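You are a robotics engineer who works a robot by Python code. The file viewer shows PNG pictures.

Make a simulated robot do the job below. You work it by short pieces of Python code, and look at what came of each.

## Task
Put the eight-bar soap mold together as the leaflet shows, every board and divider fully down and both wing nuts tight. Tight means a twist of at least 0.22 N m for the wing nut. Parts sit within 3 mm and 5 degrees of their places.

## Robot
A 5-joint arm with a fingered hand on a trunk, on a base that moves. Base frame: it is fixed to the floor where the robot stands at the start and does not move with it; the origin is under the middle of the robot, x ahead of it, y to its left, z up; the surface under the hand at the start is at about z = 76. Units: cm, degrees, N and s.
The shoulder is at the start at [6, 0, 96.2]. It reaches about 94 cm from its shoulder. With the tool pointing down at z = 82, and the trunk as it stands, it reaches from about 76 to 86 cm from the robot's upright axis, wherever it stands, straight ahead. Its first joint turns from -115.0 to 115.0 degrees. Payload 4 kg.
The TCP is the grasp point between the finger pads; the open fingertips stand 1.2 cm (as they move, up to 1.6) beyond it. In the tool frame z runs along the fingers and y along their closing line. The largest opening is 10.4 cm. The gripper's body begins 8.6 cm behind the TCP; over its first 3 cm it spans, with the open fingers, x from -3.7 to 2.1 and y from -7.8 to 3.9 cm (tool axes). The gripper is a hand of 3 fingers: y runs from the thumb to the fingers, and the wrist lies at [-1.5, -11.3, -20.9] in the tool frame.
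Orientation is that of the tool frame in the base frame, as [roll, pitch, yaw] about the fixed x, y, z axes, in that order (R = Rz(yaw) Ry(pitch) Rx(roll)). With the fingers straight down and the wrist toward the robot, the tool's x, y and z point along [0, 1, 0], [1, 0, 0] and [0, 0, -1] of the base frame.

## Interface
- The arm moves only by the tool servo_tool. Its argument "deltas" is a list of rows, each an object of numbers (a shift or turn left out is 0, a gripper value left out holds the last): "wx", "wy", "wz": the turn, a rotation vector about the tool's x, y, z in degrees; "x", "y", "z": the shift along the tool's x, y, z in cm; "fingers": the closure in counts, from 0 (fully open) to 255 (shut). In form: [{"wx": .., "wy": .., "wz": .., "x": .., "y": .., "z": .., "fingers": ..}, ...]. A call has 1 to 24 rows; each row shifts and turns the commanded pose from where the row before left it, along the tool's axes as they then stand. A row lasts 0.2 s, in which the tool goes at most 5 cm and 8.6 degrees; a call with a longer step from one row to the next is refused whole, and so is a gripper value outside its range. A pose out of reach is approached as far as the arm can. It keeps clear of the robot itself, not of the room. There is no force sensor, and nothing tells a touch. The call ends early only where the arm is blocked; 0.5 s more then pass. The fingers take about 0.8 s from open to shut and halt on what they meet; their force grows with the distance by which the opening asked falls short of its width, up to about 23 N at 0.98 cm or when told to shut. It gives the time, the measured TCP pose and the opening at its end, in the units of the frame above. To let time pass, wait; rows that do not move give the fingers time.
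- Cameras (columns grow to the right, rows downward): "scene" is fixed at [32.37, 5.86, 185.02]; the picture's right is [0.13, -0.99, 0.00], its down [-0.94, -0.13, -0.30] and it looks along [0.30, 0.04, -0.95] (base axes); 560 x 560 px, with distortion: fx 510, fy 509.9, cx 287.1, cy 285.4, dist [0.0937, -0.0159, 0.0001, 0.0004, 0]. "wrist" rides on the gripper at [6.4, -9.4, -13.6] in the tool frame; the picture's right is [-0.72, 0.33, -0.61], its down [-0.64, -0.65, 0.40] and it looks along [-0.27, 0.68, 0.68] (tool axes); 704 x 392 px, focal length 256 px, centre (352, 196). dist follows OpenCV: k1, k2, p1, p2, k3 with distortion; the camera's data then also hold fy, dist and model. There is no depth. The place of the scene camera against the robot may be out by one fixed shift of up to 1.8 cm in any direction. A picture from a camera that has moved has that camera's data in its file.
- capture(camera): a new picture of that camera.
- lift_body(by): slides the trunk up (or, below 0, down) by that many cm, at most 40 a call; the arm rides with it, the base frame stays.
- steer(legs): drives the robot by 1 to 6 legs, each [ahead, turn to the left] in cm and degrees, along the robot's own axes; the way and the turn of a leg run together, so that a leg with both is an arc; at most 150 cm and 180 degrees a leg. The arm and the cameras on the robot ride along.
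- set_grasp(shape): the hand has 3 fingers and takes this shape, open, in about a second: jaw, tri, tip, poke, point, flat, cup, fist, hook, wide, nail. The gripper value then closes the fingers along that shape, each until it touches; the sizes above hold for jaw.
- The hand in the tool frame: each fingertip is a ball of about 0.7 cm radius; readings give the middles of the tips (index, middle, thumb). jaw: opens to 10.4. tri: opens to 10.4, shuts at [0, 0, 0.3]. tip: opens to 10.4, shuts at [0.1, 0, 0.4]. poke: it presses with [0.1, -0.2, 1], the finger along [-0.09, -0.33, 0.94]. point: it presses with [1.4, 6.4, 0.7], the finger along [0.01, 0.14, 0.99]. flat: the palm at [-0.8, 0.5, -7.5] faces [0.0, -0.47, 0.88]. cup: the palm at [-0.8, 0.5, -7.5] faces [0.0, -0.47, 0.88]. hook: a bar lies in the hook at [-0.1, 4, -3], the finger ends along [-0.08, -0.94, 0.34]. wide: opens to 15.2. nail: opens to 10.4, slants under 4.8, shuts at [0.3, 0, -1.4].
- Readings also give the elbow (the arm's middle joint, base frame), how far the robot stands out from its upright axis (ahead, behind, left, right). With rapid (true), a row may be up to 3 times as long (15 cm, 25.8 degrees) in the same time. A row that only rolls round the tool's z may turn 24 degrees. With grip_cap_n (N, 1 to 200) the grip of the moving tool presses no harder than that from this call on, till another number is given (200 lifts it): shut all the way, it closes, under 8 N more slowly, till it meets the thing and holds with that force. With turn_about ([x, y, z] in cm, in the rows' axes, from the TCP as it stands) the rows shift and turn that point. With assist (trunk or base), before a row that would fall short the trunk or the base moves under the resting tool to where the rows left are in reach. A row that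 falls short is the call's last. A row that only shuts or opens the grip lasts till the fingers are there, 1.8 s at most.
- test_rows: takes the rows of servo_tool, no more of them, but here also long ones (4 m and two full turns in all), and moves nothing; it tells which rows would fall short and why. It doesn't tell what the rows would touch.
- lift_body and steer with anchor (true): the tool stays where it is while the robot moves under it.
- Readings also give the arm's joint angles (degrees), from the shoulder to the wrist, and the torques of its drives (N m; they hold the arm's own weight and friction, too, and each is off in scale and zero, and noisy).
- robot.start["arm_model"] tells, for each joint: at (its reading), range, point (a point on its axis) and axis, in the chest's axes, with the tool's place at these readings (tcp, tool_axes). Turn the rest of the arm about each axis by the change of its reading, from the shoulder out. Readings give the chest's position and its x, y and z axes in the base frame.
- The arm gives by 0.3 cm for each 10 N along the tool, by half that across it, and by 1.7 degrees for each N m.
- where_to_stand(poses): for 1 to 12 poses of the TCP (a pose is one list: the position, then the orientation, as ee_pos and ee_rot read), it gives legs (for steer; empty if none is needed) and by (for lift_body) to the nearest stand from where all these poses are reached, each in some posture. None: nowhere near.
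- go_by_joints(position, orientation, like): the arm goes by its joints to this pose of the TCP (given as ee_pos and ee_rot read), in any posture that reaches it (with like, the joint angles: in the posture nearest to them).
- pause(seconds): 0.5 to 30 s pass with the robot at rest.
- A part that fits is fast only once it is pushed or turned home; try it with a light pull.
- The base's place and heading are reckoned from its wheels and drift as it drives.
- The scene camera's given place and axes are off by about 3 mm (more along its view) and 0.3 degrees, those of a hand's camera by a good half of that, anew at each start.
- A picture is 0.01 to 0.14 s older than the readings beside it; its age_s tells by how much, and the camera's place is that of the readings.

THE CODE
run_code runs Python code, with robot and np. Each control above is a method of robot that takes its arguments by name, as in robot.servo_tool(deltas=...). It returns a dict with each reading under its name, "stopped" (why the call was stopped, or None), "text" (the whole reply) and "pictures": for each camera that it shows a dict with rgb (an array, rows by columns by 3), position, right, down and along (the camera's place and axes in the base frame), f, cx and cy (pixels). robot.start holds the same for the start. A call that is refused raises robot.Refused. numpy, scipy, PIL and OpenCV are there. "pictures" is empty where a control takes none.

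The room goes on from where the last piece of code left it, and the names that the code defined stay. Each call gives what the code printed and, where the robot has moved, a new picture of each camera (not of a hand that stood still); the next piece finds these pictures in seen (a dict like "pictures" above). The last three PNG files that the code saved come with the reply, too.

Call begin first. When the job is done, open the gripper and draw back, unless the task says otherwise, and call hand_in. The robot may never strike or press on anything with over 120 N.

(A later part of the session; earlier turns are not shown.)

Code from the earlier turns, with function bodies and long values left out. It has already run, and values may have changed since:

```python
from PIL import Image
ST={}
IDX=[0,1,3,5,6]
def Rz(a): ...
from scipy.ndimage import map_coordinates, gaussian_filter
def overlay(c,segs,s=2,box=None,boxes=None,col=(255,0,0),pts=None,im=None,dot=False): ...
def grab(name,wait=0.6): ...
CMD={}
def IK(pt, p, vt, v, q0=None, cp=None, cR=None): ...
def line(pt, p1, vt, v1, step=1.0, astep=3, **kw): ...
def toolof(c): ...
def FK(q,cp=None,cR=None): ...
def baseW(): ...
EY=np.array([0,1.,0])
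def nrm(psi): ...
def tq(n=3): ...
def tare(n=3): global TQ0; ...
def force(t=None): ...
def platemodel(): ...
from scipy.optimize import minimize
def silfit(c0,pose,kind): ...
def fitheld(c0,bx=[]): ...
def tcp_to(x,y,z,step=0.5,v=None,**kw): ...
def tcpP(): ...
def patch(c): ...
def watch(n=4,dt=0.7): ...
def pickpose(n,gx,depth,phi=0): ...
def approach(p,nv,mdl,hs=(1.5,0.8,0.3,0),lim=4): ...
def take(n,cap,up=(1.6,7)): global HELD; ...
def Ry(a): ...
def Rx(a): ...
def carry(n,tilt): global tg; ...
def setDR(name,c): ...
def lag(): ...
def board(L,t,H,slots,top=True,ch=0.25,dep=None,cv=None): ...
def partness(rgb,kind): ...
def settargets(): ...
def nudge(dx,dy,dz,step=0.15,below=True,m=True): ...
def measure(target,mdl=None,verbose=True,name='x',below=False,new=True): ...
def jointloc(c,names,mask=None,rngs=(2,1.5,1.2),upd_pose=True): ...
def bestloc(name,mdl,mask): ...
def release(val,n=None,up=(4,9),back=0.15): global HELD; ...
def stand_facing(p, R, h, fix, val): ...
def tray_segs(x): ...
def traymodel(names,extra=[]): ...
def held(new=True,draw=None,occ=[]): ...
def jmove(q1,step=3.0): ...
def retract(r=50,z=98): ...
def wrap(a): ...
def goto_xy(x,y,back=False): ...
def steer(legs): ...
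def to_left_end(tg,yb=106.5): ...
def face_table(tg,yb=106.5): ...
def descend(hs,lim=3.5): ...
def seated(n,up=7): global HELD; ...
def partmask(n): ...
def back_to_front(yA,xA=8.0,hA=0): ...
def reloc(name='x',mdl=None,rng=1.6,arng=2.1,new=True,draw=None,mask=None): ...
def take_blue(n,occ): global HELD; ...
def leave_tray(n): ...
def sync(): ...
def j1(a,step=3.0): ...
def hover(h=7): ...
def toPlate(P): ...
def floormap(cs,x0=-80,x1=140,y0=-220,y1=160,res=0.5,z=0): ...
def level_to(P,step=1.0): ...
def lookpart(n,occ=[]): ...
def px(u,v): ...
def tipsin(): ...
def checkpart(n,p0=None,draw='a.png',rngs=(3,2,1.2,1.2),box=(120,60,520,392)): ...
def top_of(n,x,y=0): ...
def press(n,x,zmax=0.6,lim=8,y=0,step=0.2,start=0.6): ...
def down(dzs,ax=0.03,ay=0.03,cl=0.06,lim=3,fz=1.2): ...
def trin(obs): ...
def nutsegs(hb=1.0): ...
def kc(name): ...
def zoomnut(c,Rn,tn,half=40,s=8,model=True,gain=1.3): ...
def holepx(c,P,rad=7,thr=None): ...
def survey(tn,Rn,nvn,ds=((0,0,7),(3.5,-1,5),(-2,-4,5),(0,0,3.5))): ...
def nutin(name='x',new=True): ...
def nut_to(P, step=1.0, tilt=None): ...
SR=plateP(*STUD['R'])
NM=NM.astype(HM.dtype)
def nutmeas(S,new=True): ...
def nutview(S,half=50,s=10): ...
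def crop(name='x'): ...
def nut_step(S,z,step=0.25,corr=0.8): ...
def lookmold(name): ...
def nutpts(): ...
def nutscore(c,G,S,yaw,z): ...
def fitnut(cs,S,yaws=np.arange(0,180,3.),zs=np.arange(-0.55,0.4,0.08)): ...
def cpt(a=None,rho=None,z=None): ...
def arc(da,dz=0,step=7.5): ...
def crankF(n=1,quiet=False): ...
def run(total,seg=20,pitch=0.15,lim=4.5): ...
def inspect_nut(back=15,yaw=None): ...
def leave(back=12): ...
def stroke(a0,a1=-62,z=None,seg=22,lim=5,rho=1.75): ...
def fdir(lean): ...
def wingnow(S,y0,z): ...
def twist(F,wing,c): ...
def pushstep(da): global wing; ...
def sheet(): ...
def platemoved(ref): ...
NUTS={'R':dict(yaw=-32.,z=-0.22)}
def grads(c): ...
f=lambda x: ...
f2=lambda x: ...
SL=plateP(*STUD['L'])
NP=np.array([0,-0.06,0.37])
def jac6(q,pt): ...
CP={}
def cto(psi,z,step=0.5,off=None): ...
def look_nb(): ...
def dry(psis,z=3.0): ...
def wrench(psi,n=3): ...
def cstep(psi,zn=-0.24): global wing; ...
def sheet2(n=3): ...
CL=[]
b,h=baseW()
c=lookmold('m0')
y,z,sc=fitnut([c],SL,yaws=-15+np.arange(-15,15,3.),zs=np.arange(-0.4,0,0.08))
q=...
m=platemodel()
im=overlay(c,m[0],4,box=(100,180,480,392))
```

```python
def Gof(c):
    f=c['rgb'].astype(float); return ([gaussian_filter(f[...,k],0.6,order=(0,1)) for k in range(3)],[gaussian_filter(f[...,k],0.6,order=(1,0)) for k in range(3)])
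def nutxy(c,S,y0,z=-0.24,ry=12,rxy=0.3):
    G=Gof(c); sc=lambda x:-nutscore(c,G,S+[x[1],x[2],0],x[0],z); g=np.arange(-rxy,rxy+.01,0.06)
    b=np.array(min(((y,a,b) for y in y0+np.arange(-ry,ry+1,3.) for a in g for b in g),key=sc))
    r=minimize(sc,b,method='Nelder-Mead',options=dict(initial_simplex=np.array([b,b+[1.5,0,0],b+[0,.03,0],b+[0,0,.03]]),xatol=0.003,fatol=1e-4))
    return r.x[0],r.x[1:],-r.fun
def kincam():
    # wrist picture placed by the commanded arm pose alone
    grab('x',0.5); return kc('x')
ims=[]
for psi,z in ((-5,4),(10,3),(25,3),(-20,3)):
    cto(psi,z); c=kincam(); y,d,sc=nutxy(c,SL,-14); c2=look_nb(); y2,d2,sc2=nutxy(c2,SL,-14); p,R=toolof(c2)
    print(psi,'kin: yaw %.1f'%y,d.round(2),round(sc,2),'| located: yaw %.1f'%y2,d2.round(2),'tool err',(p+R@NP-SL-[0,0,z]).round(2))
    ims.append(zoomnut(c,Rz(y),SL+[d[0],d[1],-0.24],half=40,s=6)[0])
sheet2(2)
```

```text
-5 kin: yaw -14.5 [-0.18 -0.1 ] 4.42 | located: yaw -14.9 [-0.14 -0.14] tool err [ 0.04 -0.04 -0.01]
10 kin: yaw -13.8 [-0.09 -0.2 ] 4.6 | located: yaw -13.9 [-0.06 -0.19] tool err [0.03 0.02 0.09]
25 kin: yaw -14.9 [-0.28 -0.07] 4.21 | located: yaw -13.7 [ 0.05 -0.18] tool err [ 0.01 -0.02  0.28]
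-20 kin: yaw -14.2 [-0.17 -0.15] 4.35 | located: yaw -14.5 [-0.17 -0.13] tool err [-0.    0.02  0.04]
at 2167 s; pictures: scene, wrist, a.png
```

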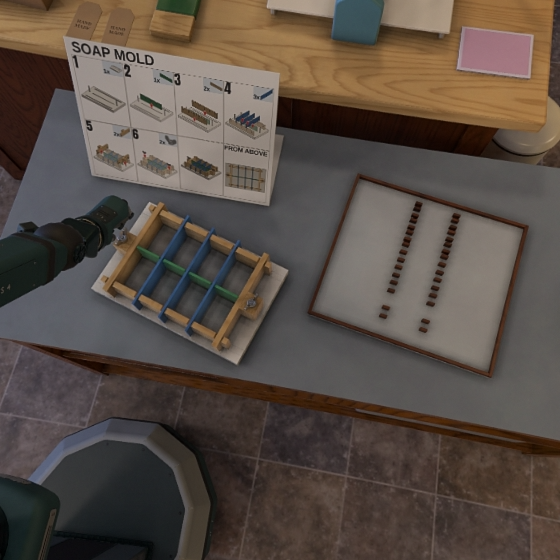

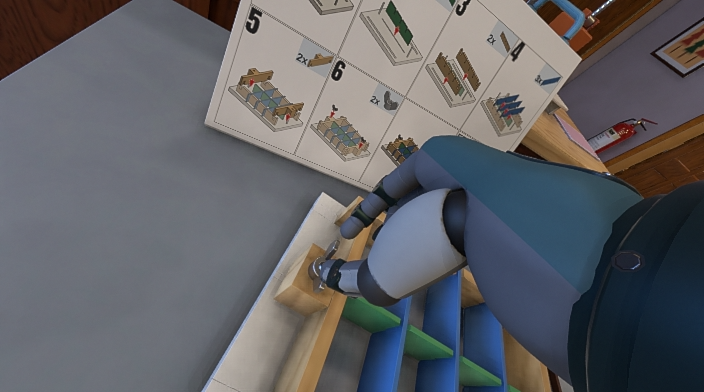

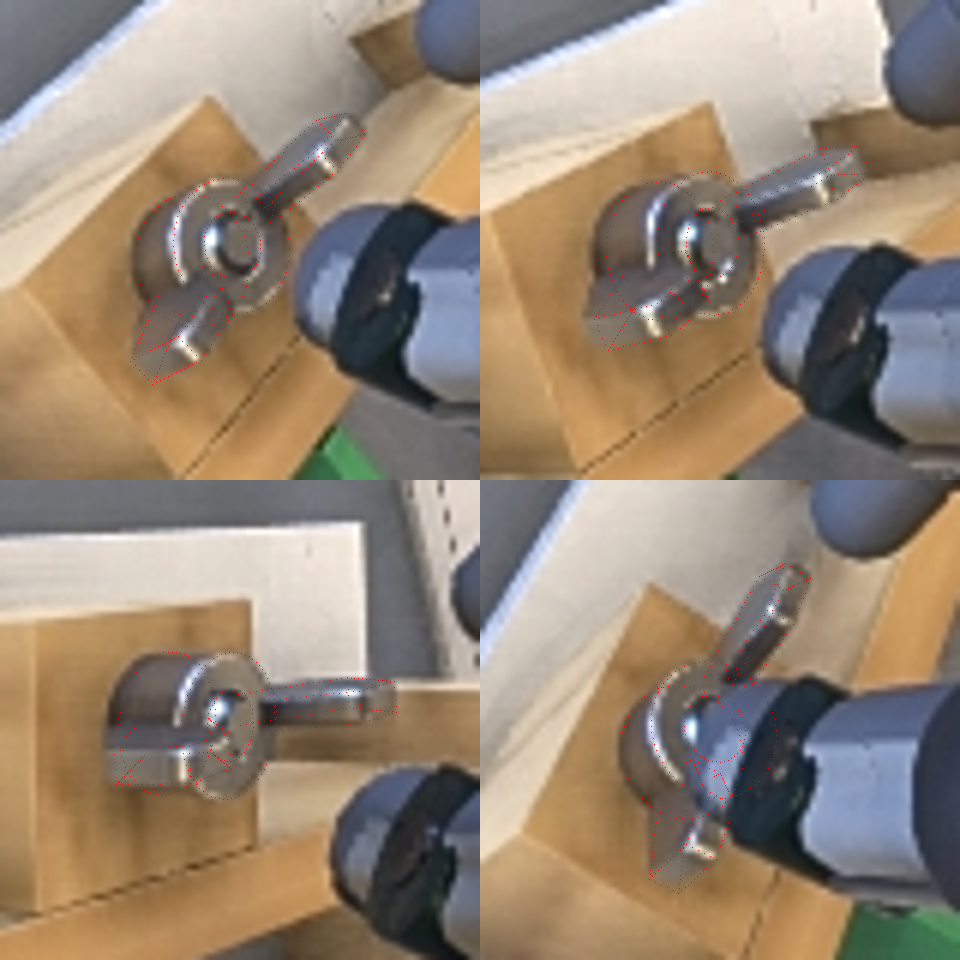

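```python
def nut3d(S,y0,psi0,views=((0,0,4,0),(-4,4,4,10),(5,-2,3.5,10),(-3,-5,4,20),(3,4,4,0))):
    cs=[]; e,f=nrm(psi0),nrm(psi0+90)
    for a,b,z,dp in views:
        line(NP,S+a*e+b*f+[0,0,z],EY,nrm(psi0+dp),step=1.0,astep=2.5); cs.append(kincam())
    Gs=[Gof(c) for c in cs]; sc=lambda x:-sum(nutscore(c,G,S+[x[1],x[2],0],x[0],x[3]-0.24) for c,G in zip(cs,Gs))
    g=np.arange(-.36,.37,.09); b=np.array(min(((y0,a,b,z) for a in g for b in g for z in np.arange(-.45,.46,.09)),key=sc))
    r=minimize(sc,b,method='Nelder-Mead',options=dict(initial_simplex=np.array([b,b+[2,0,0,0],b+[0,.04,0,0],b+[0,0,.04,0],b+[0,0,0,.04]]),xatol=0.003,fatol=1e-4)); x=r.x
    ims[:]=[zoomnut(c,Rz(x[0]),S+x[1:]+[0,0,-0.24],half=40,s=6)[0] for c in cs]; sheet2(3); print('yaw %.1f'%x[0],'offset',x[1:].round(2),'score',-r.fun/len(cs)); return x[0],x[1:]
cto(-5,4); wing,off=nut3d(SL,-14.3,-8)
```

```text
yaw -14.6 offset [-0.08 -0.25 -0.16] score 4.226188251449985
at 2181 s; pictures: scene, wrist, a.png
```

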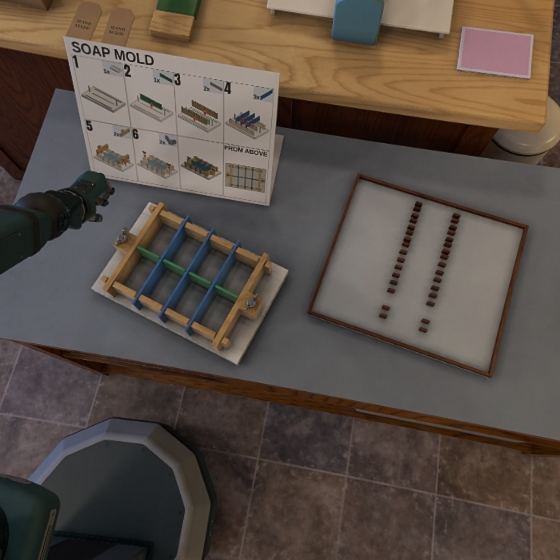

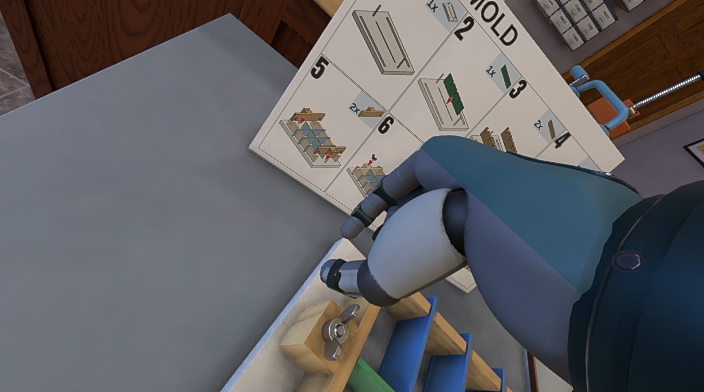

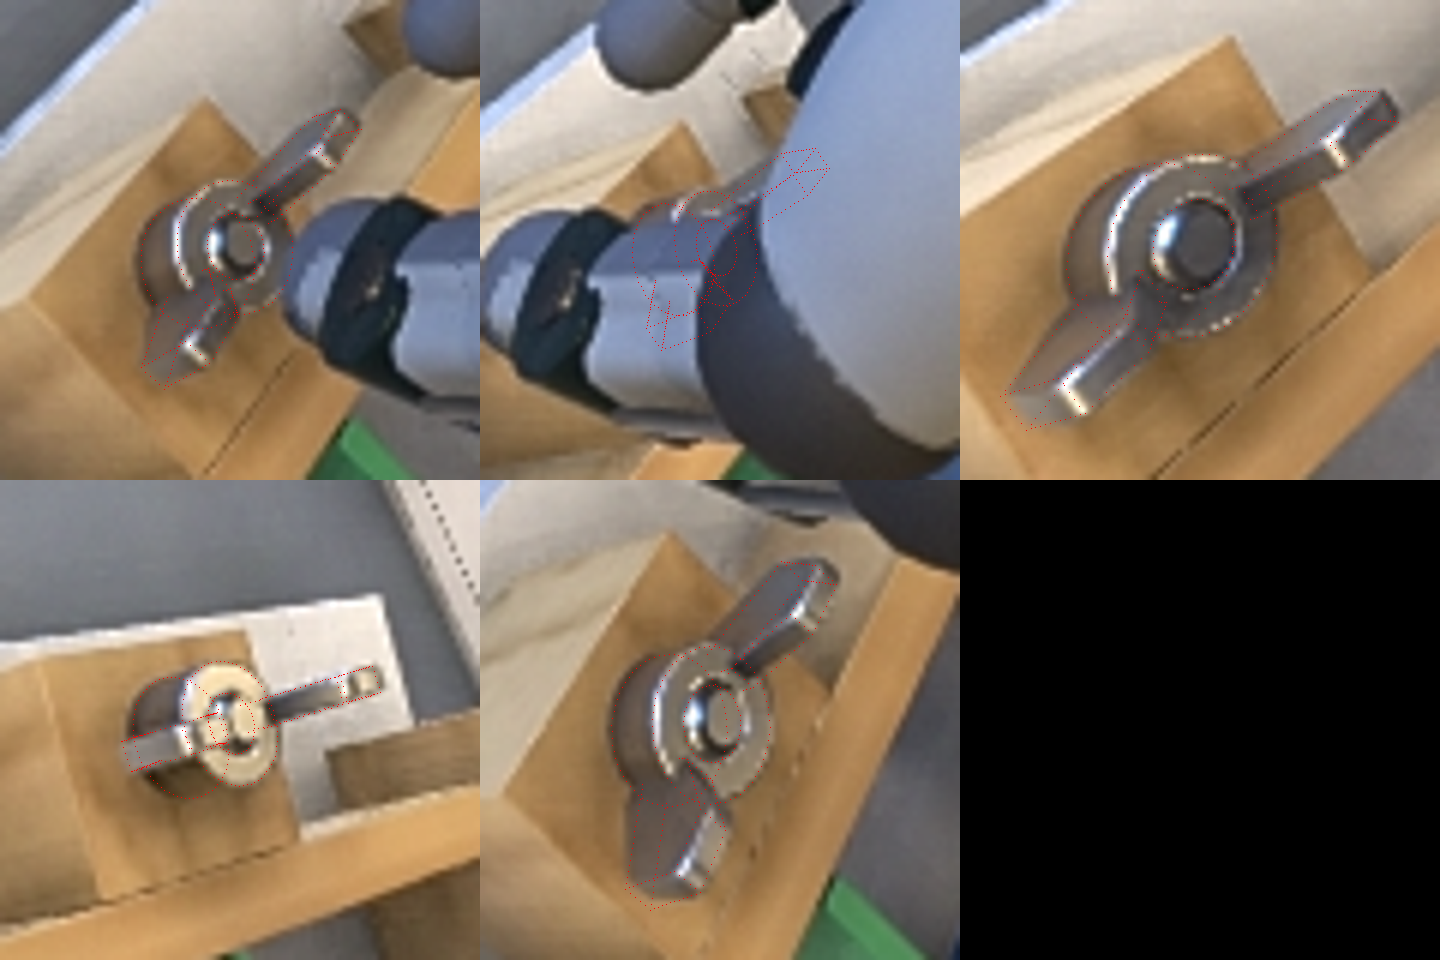

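```python
CP['S']=SL+off
def dry(psis,z=3.0):
    B={}; cto(psis[0]+4,z,step=1.0)
    for psi in psis: cto(psi,z); B[psi]=tq(3)
    print(np.array([np.r_[k,B[k][IDX]] for k in psis]).round(3)); return B
def cstep(psi,zn=-0.24,bal=0.015):
    global wing
    cto(psi,CP['z']); F,t,d=wrench(psi); c=kincam(); wing,dd,sc=nutxy(c,CP['S'],wing-3,ry=9,rxy=0.18); p,R=FK(CMD['q']); tp=[p+R@ST['tips'][k]-CP['S']-[dd[0],dd[1],0] for k in (0,2)]
    az=[np.degrees(np.arctan2(s*v[1],s*v[0])) for s,v in zip((1,-1),tp)]
    print('psi %.0f phi %.0f wing %.1f twist %.3f'%(psi,np.degrees(np.arcsin(R[2,0])),wing,t),'F',F.round(1),'dJ7 %.3f'%d[4],'nutxy',dd.round(2),'| index az %.0f r %.2f z %.2f thumb az %.0f r %.2f z %.2f'%(az[0],np.hypot(*tp[0][:2]),tp[0][2],az[1],np.hypot(*tp[1][:2]),tp[1][2]),ST['tips'][[0,2]].tolist())
    ims.append(zoomnut(c,Rz(wing),CP['S']+[dd[0],dd[1],zn],half=40,s=6)[0]); CL.append((psi,wing,t))
    if np.linalg.norm(F[:2])>1.5: CP['off']=np.clip(CP.get('off',np.zeros(3))+bal*F*[1,1,0],-0.2,0.2)
    return t,F
CP['off']=np.zeros(3)
BASE=dry([25,18,10,3,-4,-11,-18,-25,-32,-39])
cto(30,3.0); REF=robot.capture(camera='scene')['pictures']['scene']['rgb'].copy()
cto(30,1.6); tare(1)
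for z in (1.1,0.65,0.25):
    cto(30,z,step=0.3); F=force(tq(1)); print(z,F,ST['tips'][[0,2]].tolist()); assert np.linalg.norm(F)<3
ims=[]; CL=[]
for psi in (24,18,12,6,0):
    t,F=cstep(psi)
    if np.linalg.norm(F)>7 or t>0.3: break
sheet2()
```

```text
[[ 25.      0.187 -16.47   -5.59   -0.647  -0.047]
 [ 18.      0.123 -16.807  -5.763  -0.603  -0.047]
 [ 10.      0.13  -16.937  -5.857  -0.593  -0.06 ]
 [  3.      0.147 -17.133  -5.873  -0.577  -0.067]
 [ -4.      0.137 -17.157  -5.92   -0.573  -0.05 ]
 [-11.      0.12  -17.13   -5.893  -0.583  -0.063]
 [-18.      0.133 -16.997  -5.82   -0.577  -0.063]
 [-25.      0.127 -16.793  -5.773  -0.61   -0.06 ]
 [-32.      0.117 -16.703  -5.67   -0.637  -0.07 ]
 [-39.      0.11  -16.27   -5.49   -0.68   -0.067]]
1.1 [ 0.308 -0.046 -0.355] [[0.06, 1.71, 0.42], [-0.07, -1.96, 0.28]]
0.65 [ 0.278 -0.008 -0.239] [[0.06, 1.71, 0.42], [-0.07, -1.96, 0.28]]
0.25 [ 0.912 -0.07  -1.001] [[0.06, 1.71, 0.42], [-0.07, -1.96, 0.28]]
psi 24 phi -25 wing -13.3 twist -0.019 F [ 1.2 -0.2 -1.3] dJ7 -0.010 nutxy [-0.01  0.19] | index az 19 r 1.71 z 0.18 thumb az 30 r 1.98 z 0.36 [[0.06, 1.71, 0.42], [-0.07, -1.96, 0.28]]
psi 18 phi -20 wing -16.2 twist 0.006 F [ 0.9  0.2 -0.9] dJ7 -0.007 nutxy [-0.1   0.12] | index az 15 r 1.83 z 0.18 thumb az 23 r 1.85 z 0.36 [[0.06, 1.71, 0.42], [-0.07, -1.96, 0.28]]
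psi 12 phi -15 wing -16.8 twist 0.095 F [-0.2 -0.3 -0.2] dJ7 0.087 nutxy [-0.01  0.07] | index az 7 r 1.77 z 0.20 thumb az 14 r 1.89 z 0.35 [[-0.06, 1.71, 0.44], [-0.01, -1.94, 0.27]]
psi 6 phi -10 wing -20.2 twist 0.171 F [-1.  -1.7 -1.2] dJ7 0.214 nutxy [0.   0.07] | index az 1 r 1.77 z 0.19 thumb az 8 r 1.70 z 0.32 [[-0.06, 1.71, 0.44], [0.0, -1.75, 0.3]]
psi 0 phi -6 wing -25.5 twist 0.191 F [-1.  -1.2 -1.6] dJ7 0.220 nutxy [0.02 0.04] | index az -2 r 1.70 z 0.28 thumb az 2 r 1.73 z 0.32 [[0.02, 1.67, 0.34], [0.0, -1.75, 0.3]]
at 2242 s; pictures: scene, wrist, a.png
```

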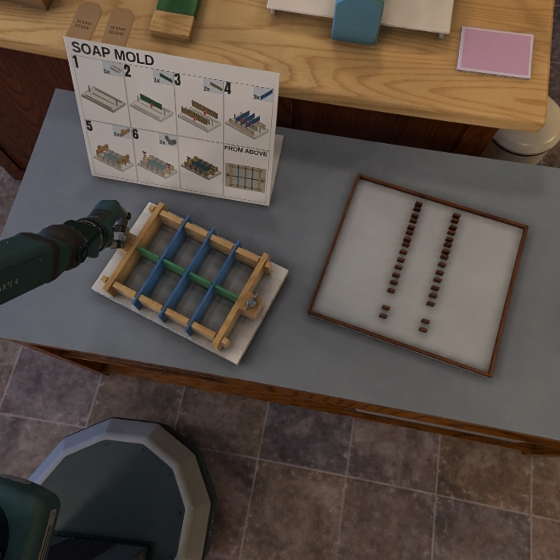

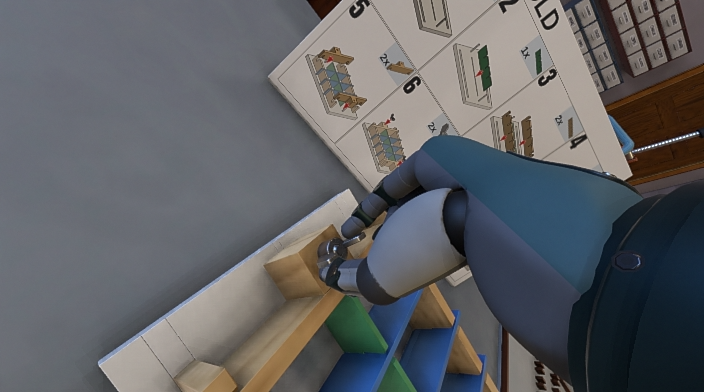

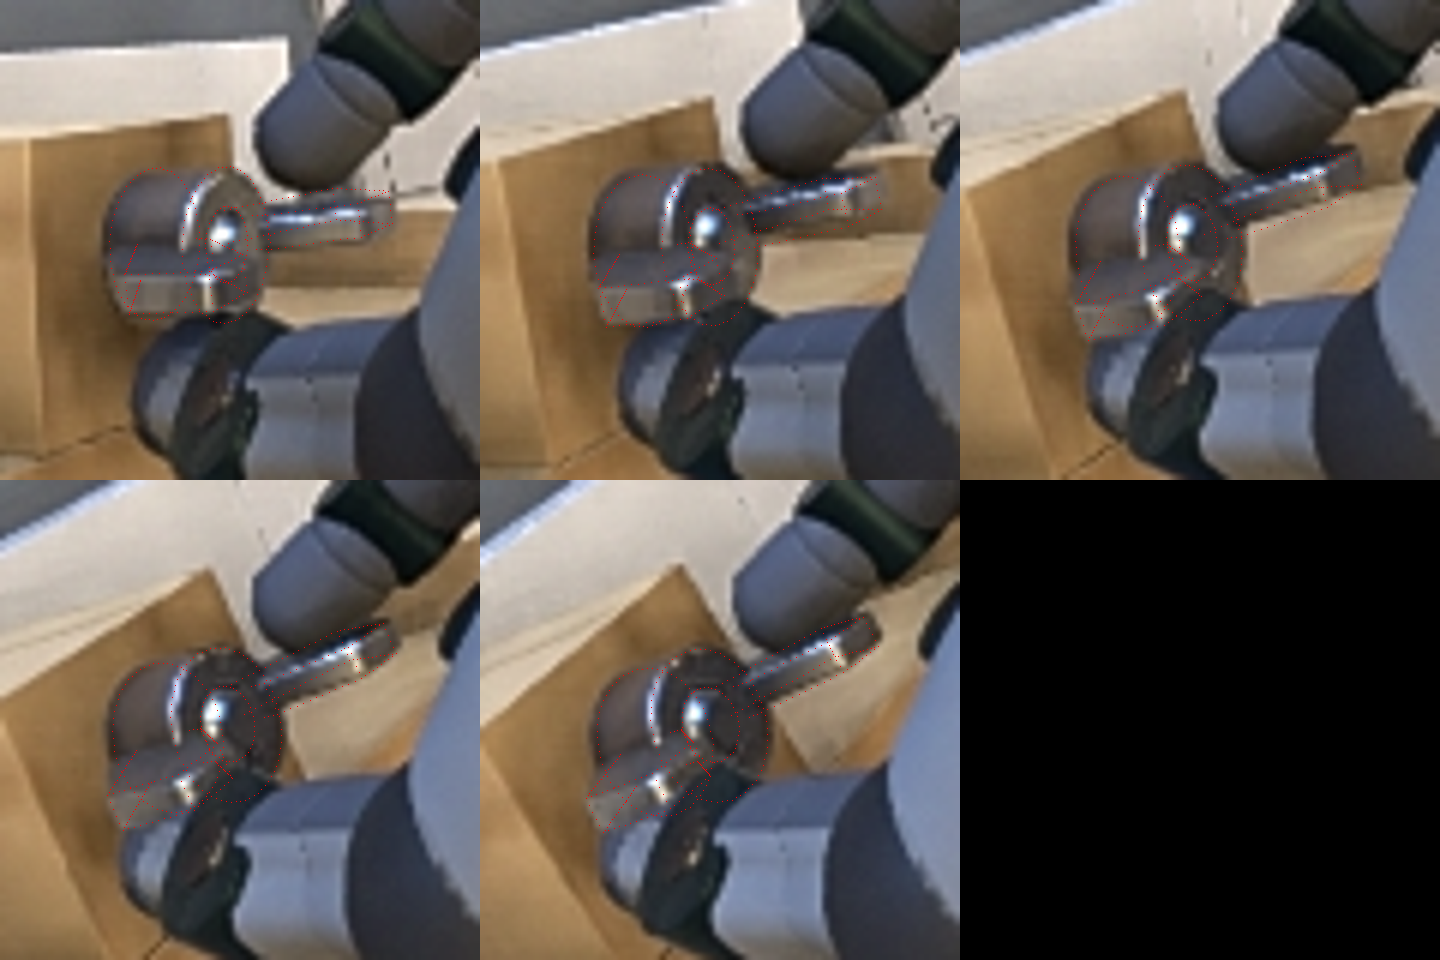

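```python
for psi in (-6,-12,-18,-24,-30,-36):
    t,F=cstep(psi)
    if np.linalg.norm(F[:2])>7 or t>0.315: break
sheet2()
```

```text
psi -6 phi -2 wing -29.8 twist 0.227 F [-1.2 -1.5 -1.4] dJ7 0.267 nutxy [ 0.03 -0.01] | index az -7 r 1.67 z 0.28 thumb az -5 r 1.75 z 0.32 [[0.02, 1.67, 0.34], [0.0, -1.75, 0.3]]
psi -12 phi 2 wing -35.6 twist 0.278 F [-0.7 -3.5 -2.8] dJ7 0.387 nutxy [0.   0.01] | index az -14 r 1.70 z 0.28 thumb az -8 r 1.79 z 0.34 [[0.02, 1.67, 0.34], [-0.04, -1.81, 0.28]]
psi -18 phi 7 wing -41.0 twist 0.317 F [-1.  -2.7 -2.6] dJ7 0.393 nutxy [ 0.05 -0.07] | index az -20 r 1.64 z 0.28 thumb az -14 r 1.84 z 0.33 [[0.02, 1.67, 0.34], [-0.04, -1.81, 0.28]]
at 2251 s; pictures: scene, wrist, a.png
```

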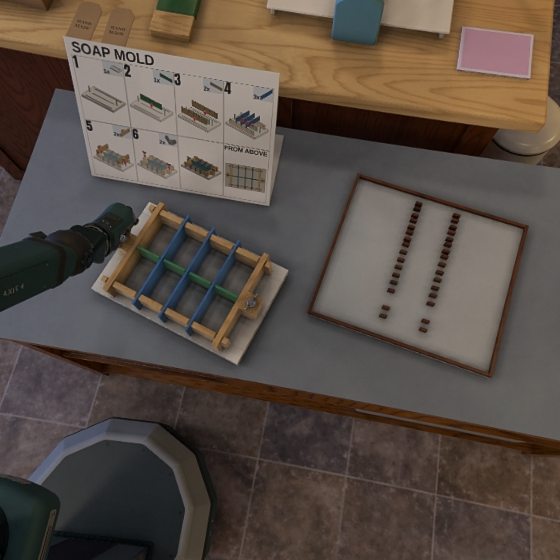

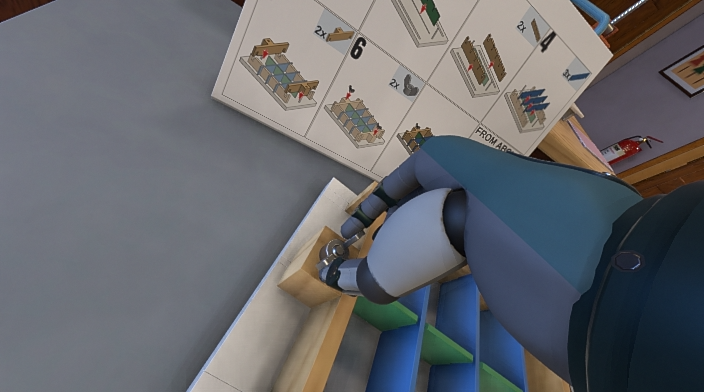

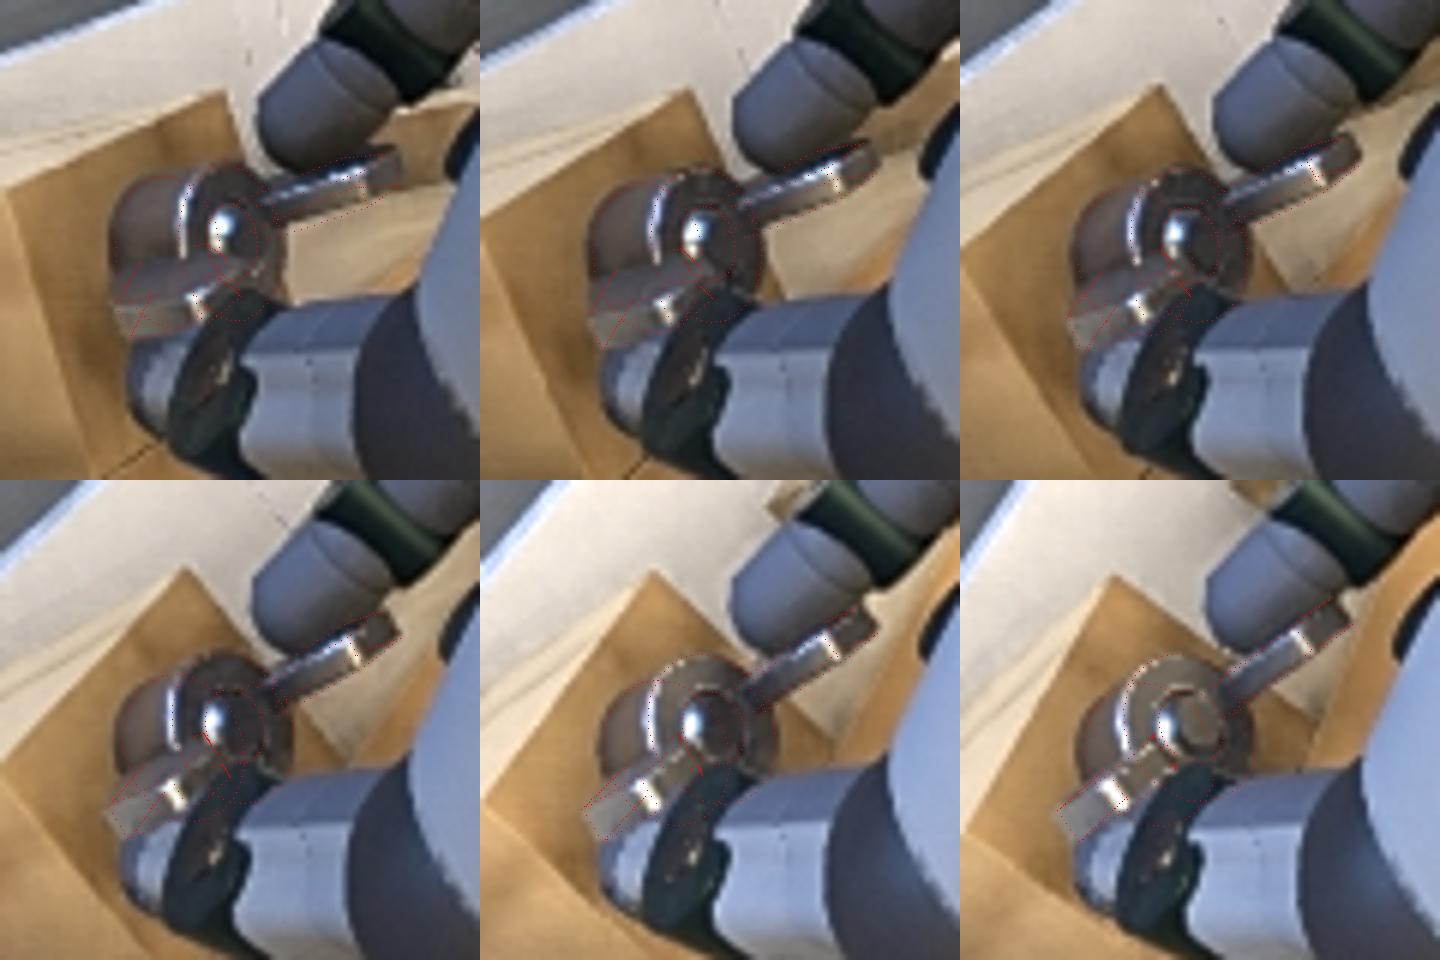

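```python
print(CP)
for i in range(3):
    F,t,d=wrench(-18); print('rest',F.round(1),round(t,3),d.round(2))
for z in (0.17,0.09,0.17,0.25):
    cto(-18,z,step=0.05); F,t,d=wrench(-18); print('z',z,F.round(1),round(t,3),d.round(2),ST['tips'][[0,2]].tolist())
```

```text
{'S': array([69.416, 45.654, 84.622]), 'psi': -18, 'z': 0.25, 'off': array([-0.074, -0.16 ,  0.   ])}
rest [-0.6 -1.  -2.3] 0.282 [-0.35 -1.52 -0.82 -0.39  0.3 ]
rest [-1.2  0.4 -1.8] 0.248 [ 0.37 -1.55 -0.86 -0.55  0.24]
rest [-1.   0.5 -1.6] 0.226 [ 0.42 -1.22 -0.99 -0.44  0.21]
z 0.17 [ 0.4  1.9 -0.3] 0.228 [ 1.32 -0.25  0.11 -0.04  0.12] [[0.02, 1.67, 0.34], [-0.04, -1.81, 0.28]]
z 0.09 [-0.5  1.4  1.3] 0.205 [ 0.97  0.34  0.38 -0.08  0.11] [[0.02, 1.67, 0.34], [-0.04, -1.81, 0.28]]
z 0.17 [-0.5  1.5 -0.3] 0.225 [ 1.03 -0.41 -0.29 -0.21  0.15] [[0.02, 1.67, 0.34], [-0.02, -1.83, 0.28]]
z 0.25 [-0.3  1.1 -2.9] 0.191 [ 0.77 -1.94 -0.97 -0.49  0.16] [[0.02, 1.67, 0.34], [0.03, -1.75, 0.29]]
at 2264 s; pictures: scene, wrist
```

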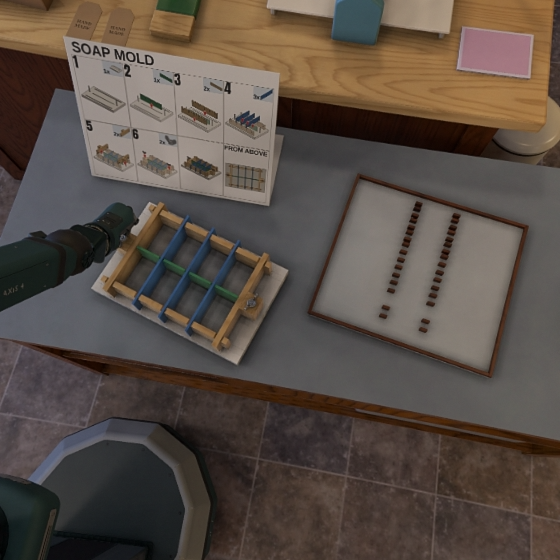

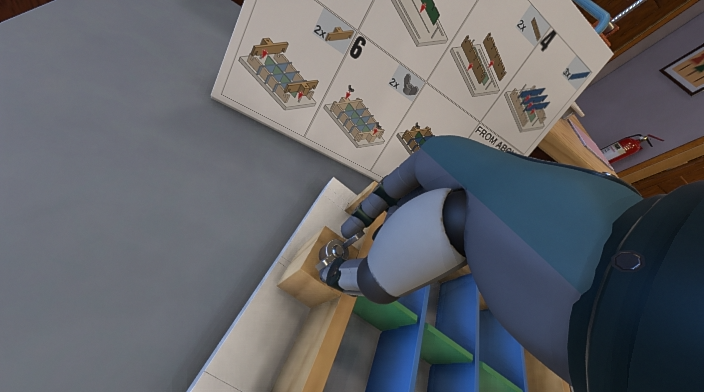

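```python
CP['off']=np.array([-0.07,-0.12,0])
for psi in (-23,-28,-33,-38):
    t,F=cstep(psi,bal=0.008)
    if np.linalg.norm(F[:2])>7 or t>0.46: break
sheet2()
for i in range(3):
    F,t,d=wrench(CP['psi']); print('rest',F.round(1),round(t,3),d.round(2))
```

```text
psi -23 phi 10 wing -44.2 twist 0.310 F [ 1.1  1.6 -3.7] dJ7 0.228 nutxy [ 0.1  -0.09] | index az -27 r 1.57 z 0.18 thumb az -18 r 1.89 z 0.26 [[-0.02, 1.65, 0.44], [-0.07, -1.8, 0.35]]
psi -28 phi 14 wing -49.0 twist 0.341 F [ 2.6  0.7 -1.1] dJ7 0.198 nutxy [ 0.16 -0.07] | index az -36 r 1.56 z 0.22 thumb az -22 r 1.93 z 0.25 [[-0.1, 1.66, 0.38], [-0.07, -1.8, 0.35]]
psi -33 phi 18 wing -53.2 twist 0.396 F [ 3.   1.9 -3.5] dJ7 0.246 nutxy [ 0.15 -0.08] | index az -41 r 1.59 z 0.21 thumb az -26 r 1.87 z 0.25 [[-0.1, 1.66, 0.38], [-0.09, -1.77, 0.34]]
psi -38 phi 23 wing -54.3 twist 0.360 F [-0.6 -4.3 -4.7] dJ7 0.467 nutxy [0.1  0.07] | index az -44 r 1.77 z 0.19 thumb az -24 r 1.76 z 0.29 [[-0.01, 1.69, 0.43], [-0.19, -1.78, 0.25]]
rest [-0.7 -5.3 -5.1] 0.375 [-2.67 -2.79 -1.36 -0.76  0.5 ]
rest [-0.8 -5.7 -5.4] 0.384 [-2.87 -2.97 -1.53 -0.8   0.53]
rest [-0.7 -5.8 -5.1] 0.386 [-2.93 -2.78 -1.38 -0.73  0.52]
at 2282 s; pictures: scene, wrist, a.png
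```

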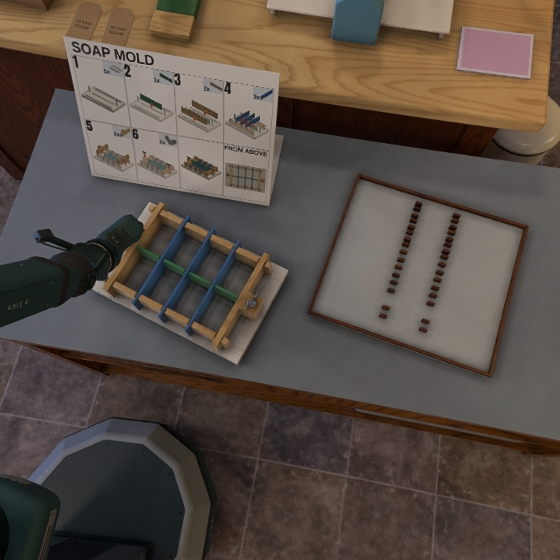

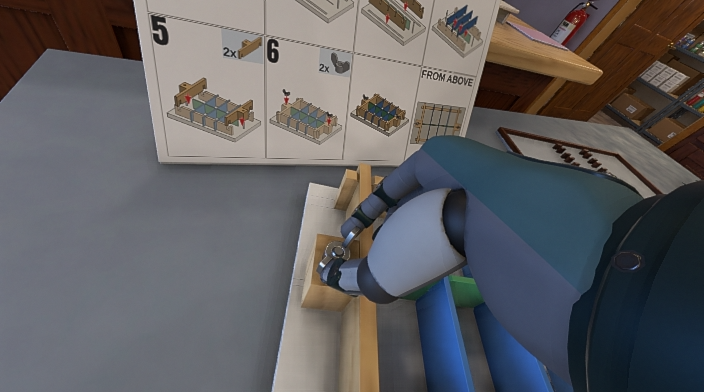

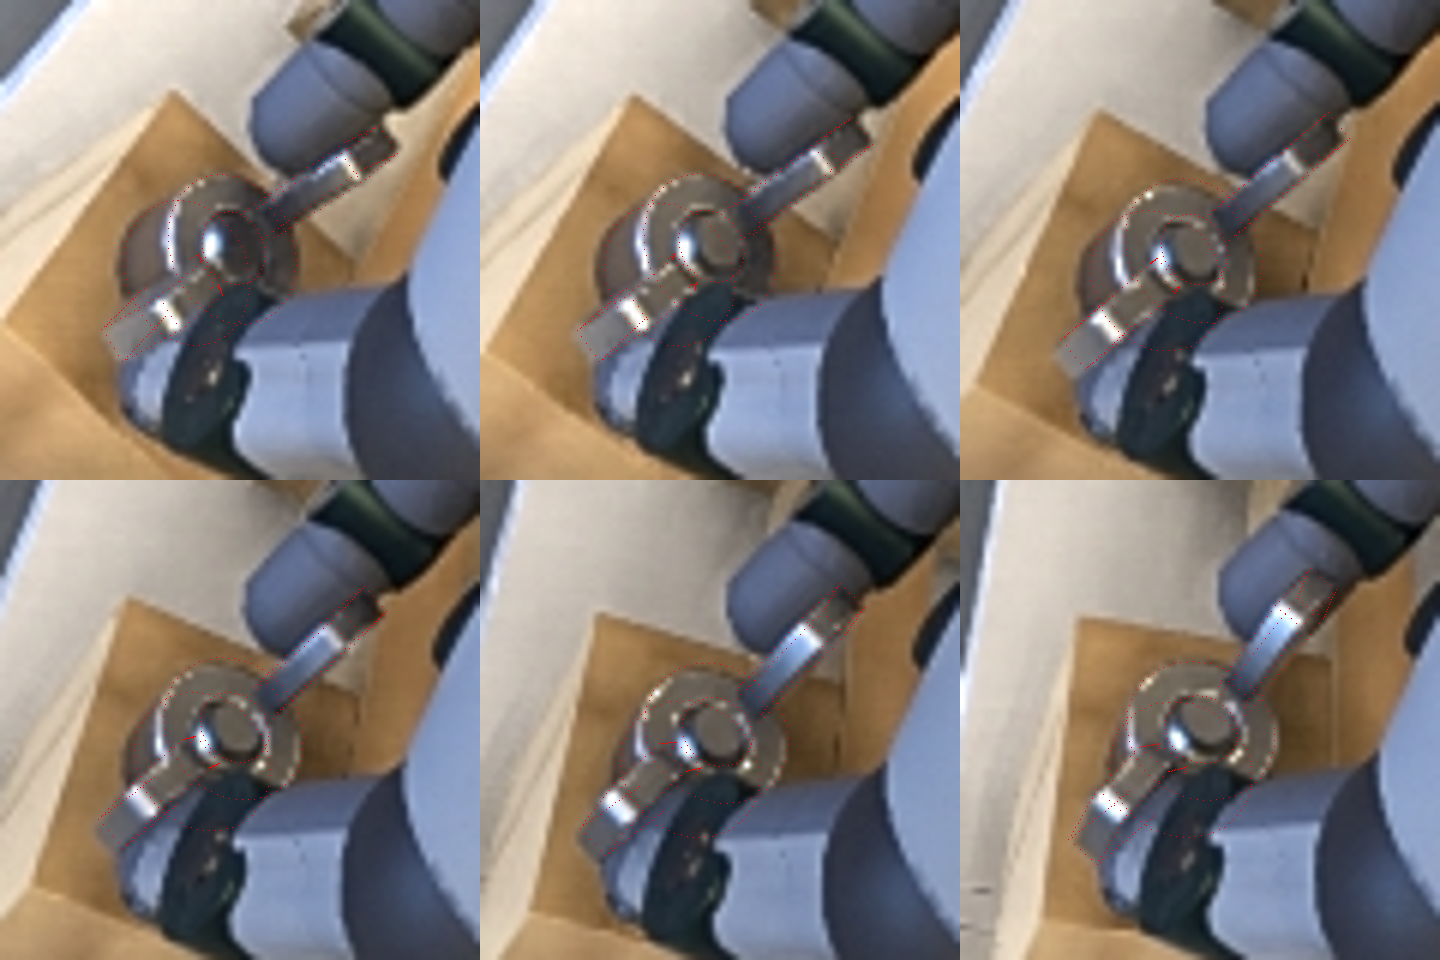

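```python
cto(-28,0.25); CP['off']=np.zeros(3); cto(-12,0.25); print(ST['tips'][[0,2]].tolist(),wrench(-12)); cto(-12,3.0); cto(10,3.0)
c=kincam(); y,d,sc=nutxy(c,CP['S'],-54); print(y,d,sc); NUTS['L']={'yaw':y,'z':-0.24}
Image.fromarray(zoomnut(c,Rz(y),CP['S']+[d[0],d[1],-0.24],half=40,s=10)[0]).save('a.png')
cto(30,3.0); print(platemoved(REF)); cto(-5,4)
```

```text
[[0.02, 1.74, 0.38], [-0.07, -1.87, 0.27]] (array([ 0.532, -0.152, -0.757]), np.float64(0.021409868683908432), array([-0.029, -0.512,  0.22 , -0.021,  0.02 ]))
-53.81737924199183 [-0.053  0.135] 5.1034055676717855
[array([-0.  , -0.01], dtype=float32), array([-0.,  0.], dtype=float32), array([ 0.  , -0.01], dtype=float32)]
at 2299 s; pictures: scene, wrist, a.png
```

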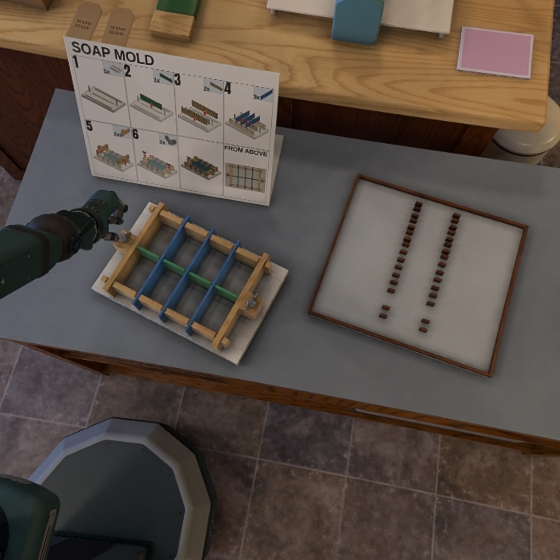

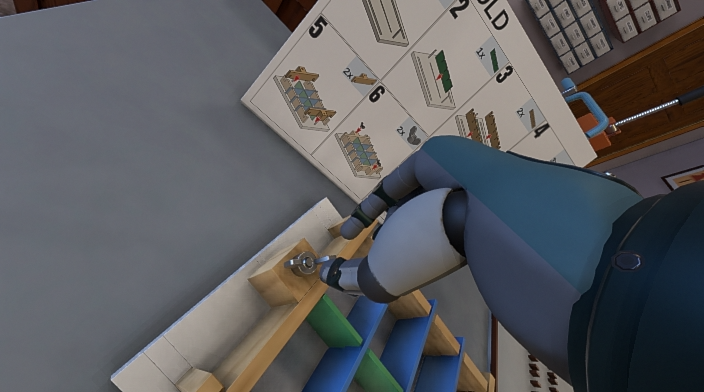

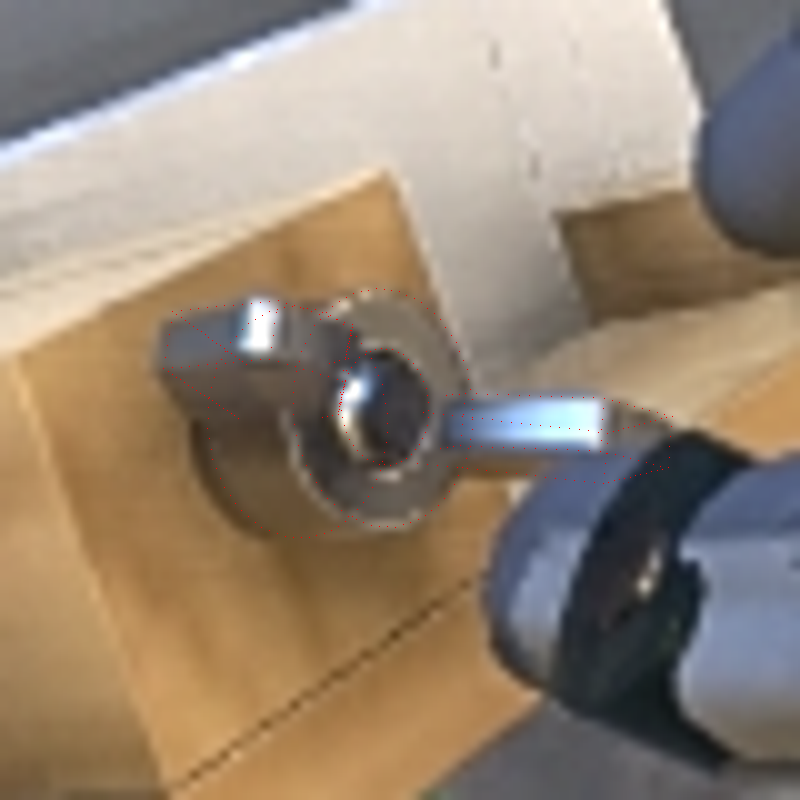

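```python
cto(-8,12,step=1.5); retract()
b,h=baseW(); steer([[0,-84-h]]); steer([[6,0]]); j1(-63); print(FK(CMD['q']))
c=reloc(mdl=platemodel(),rng=2.4,arng=2.1,mask=NM)
```

```text
base [ 6.735 52.379] -84.0 odo says [ 6.696 52.762] t 2305.7
base [ 7.362 46.412] -84.0 odo says [ 7.338 46.437] t 2306.7
(array([55.263, 23.887, 98.271]), array([[ 0.353,  0.936, -0.001],
       [ 0.936, -0.353, -0.004],
       [-0.004,  0.   , -1.   ]]))
reloc coarse [0.15 0.   0.7 ] dp [-0.02   0.144 -0.041] drot [ 0.024  0.103 -0.667] n 1683 med 0.203 base [ 7.607 47.112] -84.67 DRz 0.02
at 2316 s; pictures: scene, wrist
```

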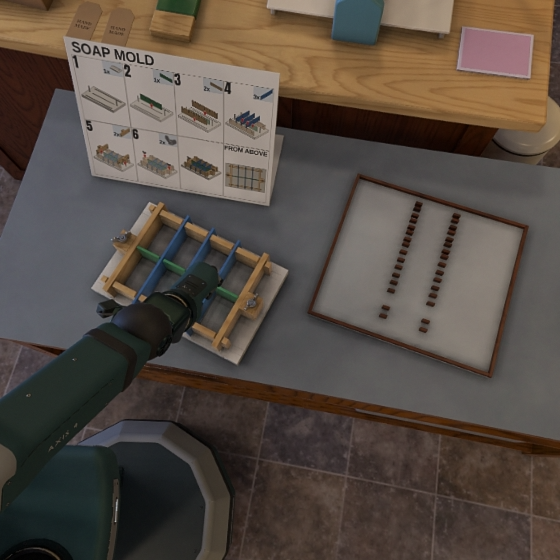

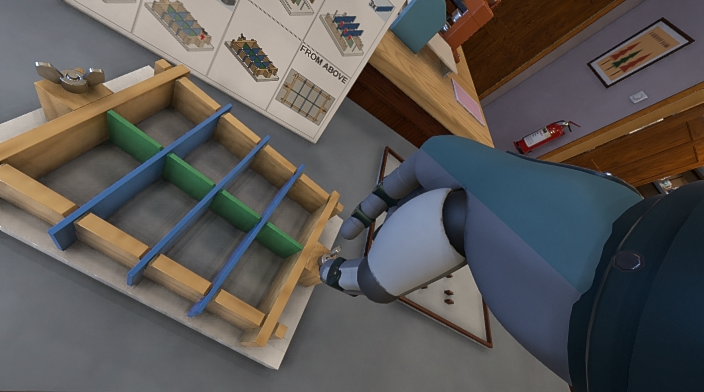

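```python
CP['S']=SR.copy(); CP['off']=np.zeros(3); cto(-25,9,step=1.2); cto(-25,4,step=1.0); c=lookmold('m0')
wing,off=nut3d(SR,-32,-25,views=((0,0,4,0),(5,-2,3.5,10),(-3,-5,4,15),(3,4,4,0),(2,-5,4,-10)))
q=CMD['q']
for psi in (12,5,-10,-25,-40,-55,-60):
    q=IK(NP,SR+[0,0,0.25],EY,nrm(psi),q); p,R=FK(q)
    print(psi,round(IK.err,4),q[IDX].round(1),'phi %.1f'%np.degrees(np.arcsin(R[2,0])),'cam',(p+R@[6.4,-9.4,-13.6]).round(1))
```

```text
reloc coarse [-0.  -0.  -0.2] dp [-0.028 -0.04  -0.043] drot [0.026 0.082 0.12 ] n 1757 med 0.203 base [ 7.516 46.963] -84.55 DRz -0.05
yaw -30.1 offset [ 0.02 -0.04 -0.09] score 4.670452110547137
12 0.0 [-61.1  31.5 119.1 -18.2 -46.5] phi -32.4 cam [47.6 27.6 93.4]
5 0.0 [-60.5  31.5 116.  -10.9 -37.4] phi -24.7 cam [49.1 27.7 95. ]
-10 0.0 [-59.2  32.  112.   -2.6 -19.3] phi -11.9 cam [51.8 27.5 97.4]
-25 0.0 [-58.   32.2 111.1  -0.4  -2. ] phi -1.2 cam [53.7 26.9 98.9]
-40 0.0 [-56.9  31.9 113.   -3.   15.5] phi 9.5 cam [54.8 26.  99.9]
-55 0.0 [-56.   31.6 117.7 -11.5  33.9] phi 22.0 cam [ 54.6  24.9 100.4]
-60 0.0 [-55.7  31.8 119.8 -16.4  40.4] phi 27.1 cam [ 54.1  24.6 100.4]
at 2332 s; pictures: scene, wrist, a.png
```

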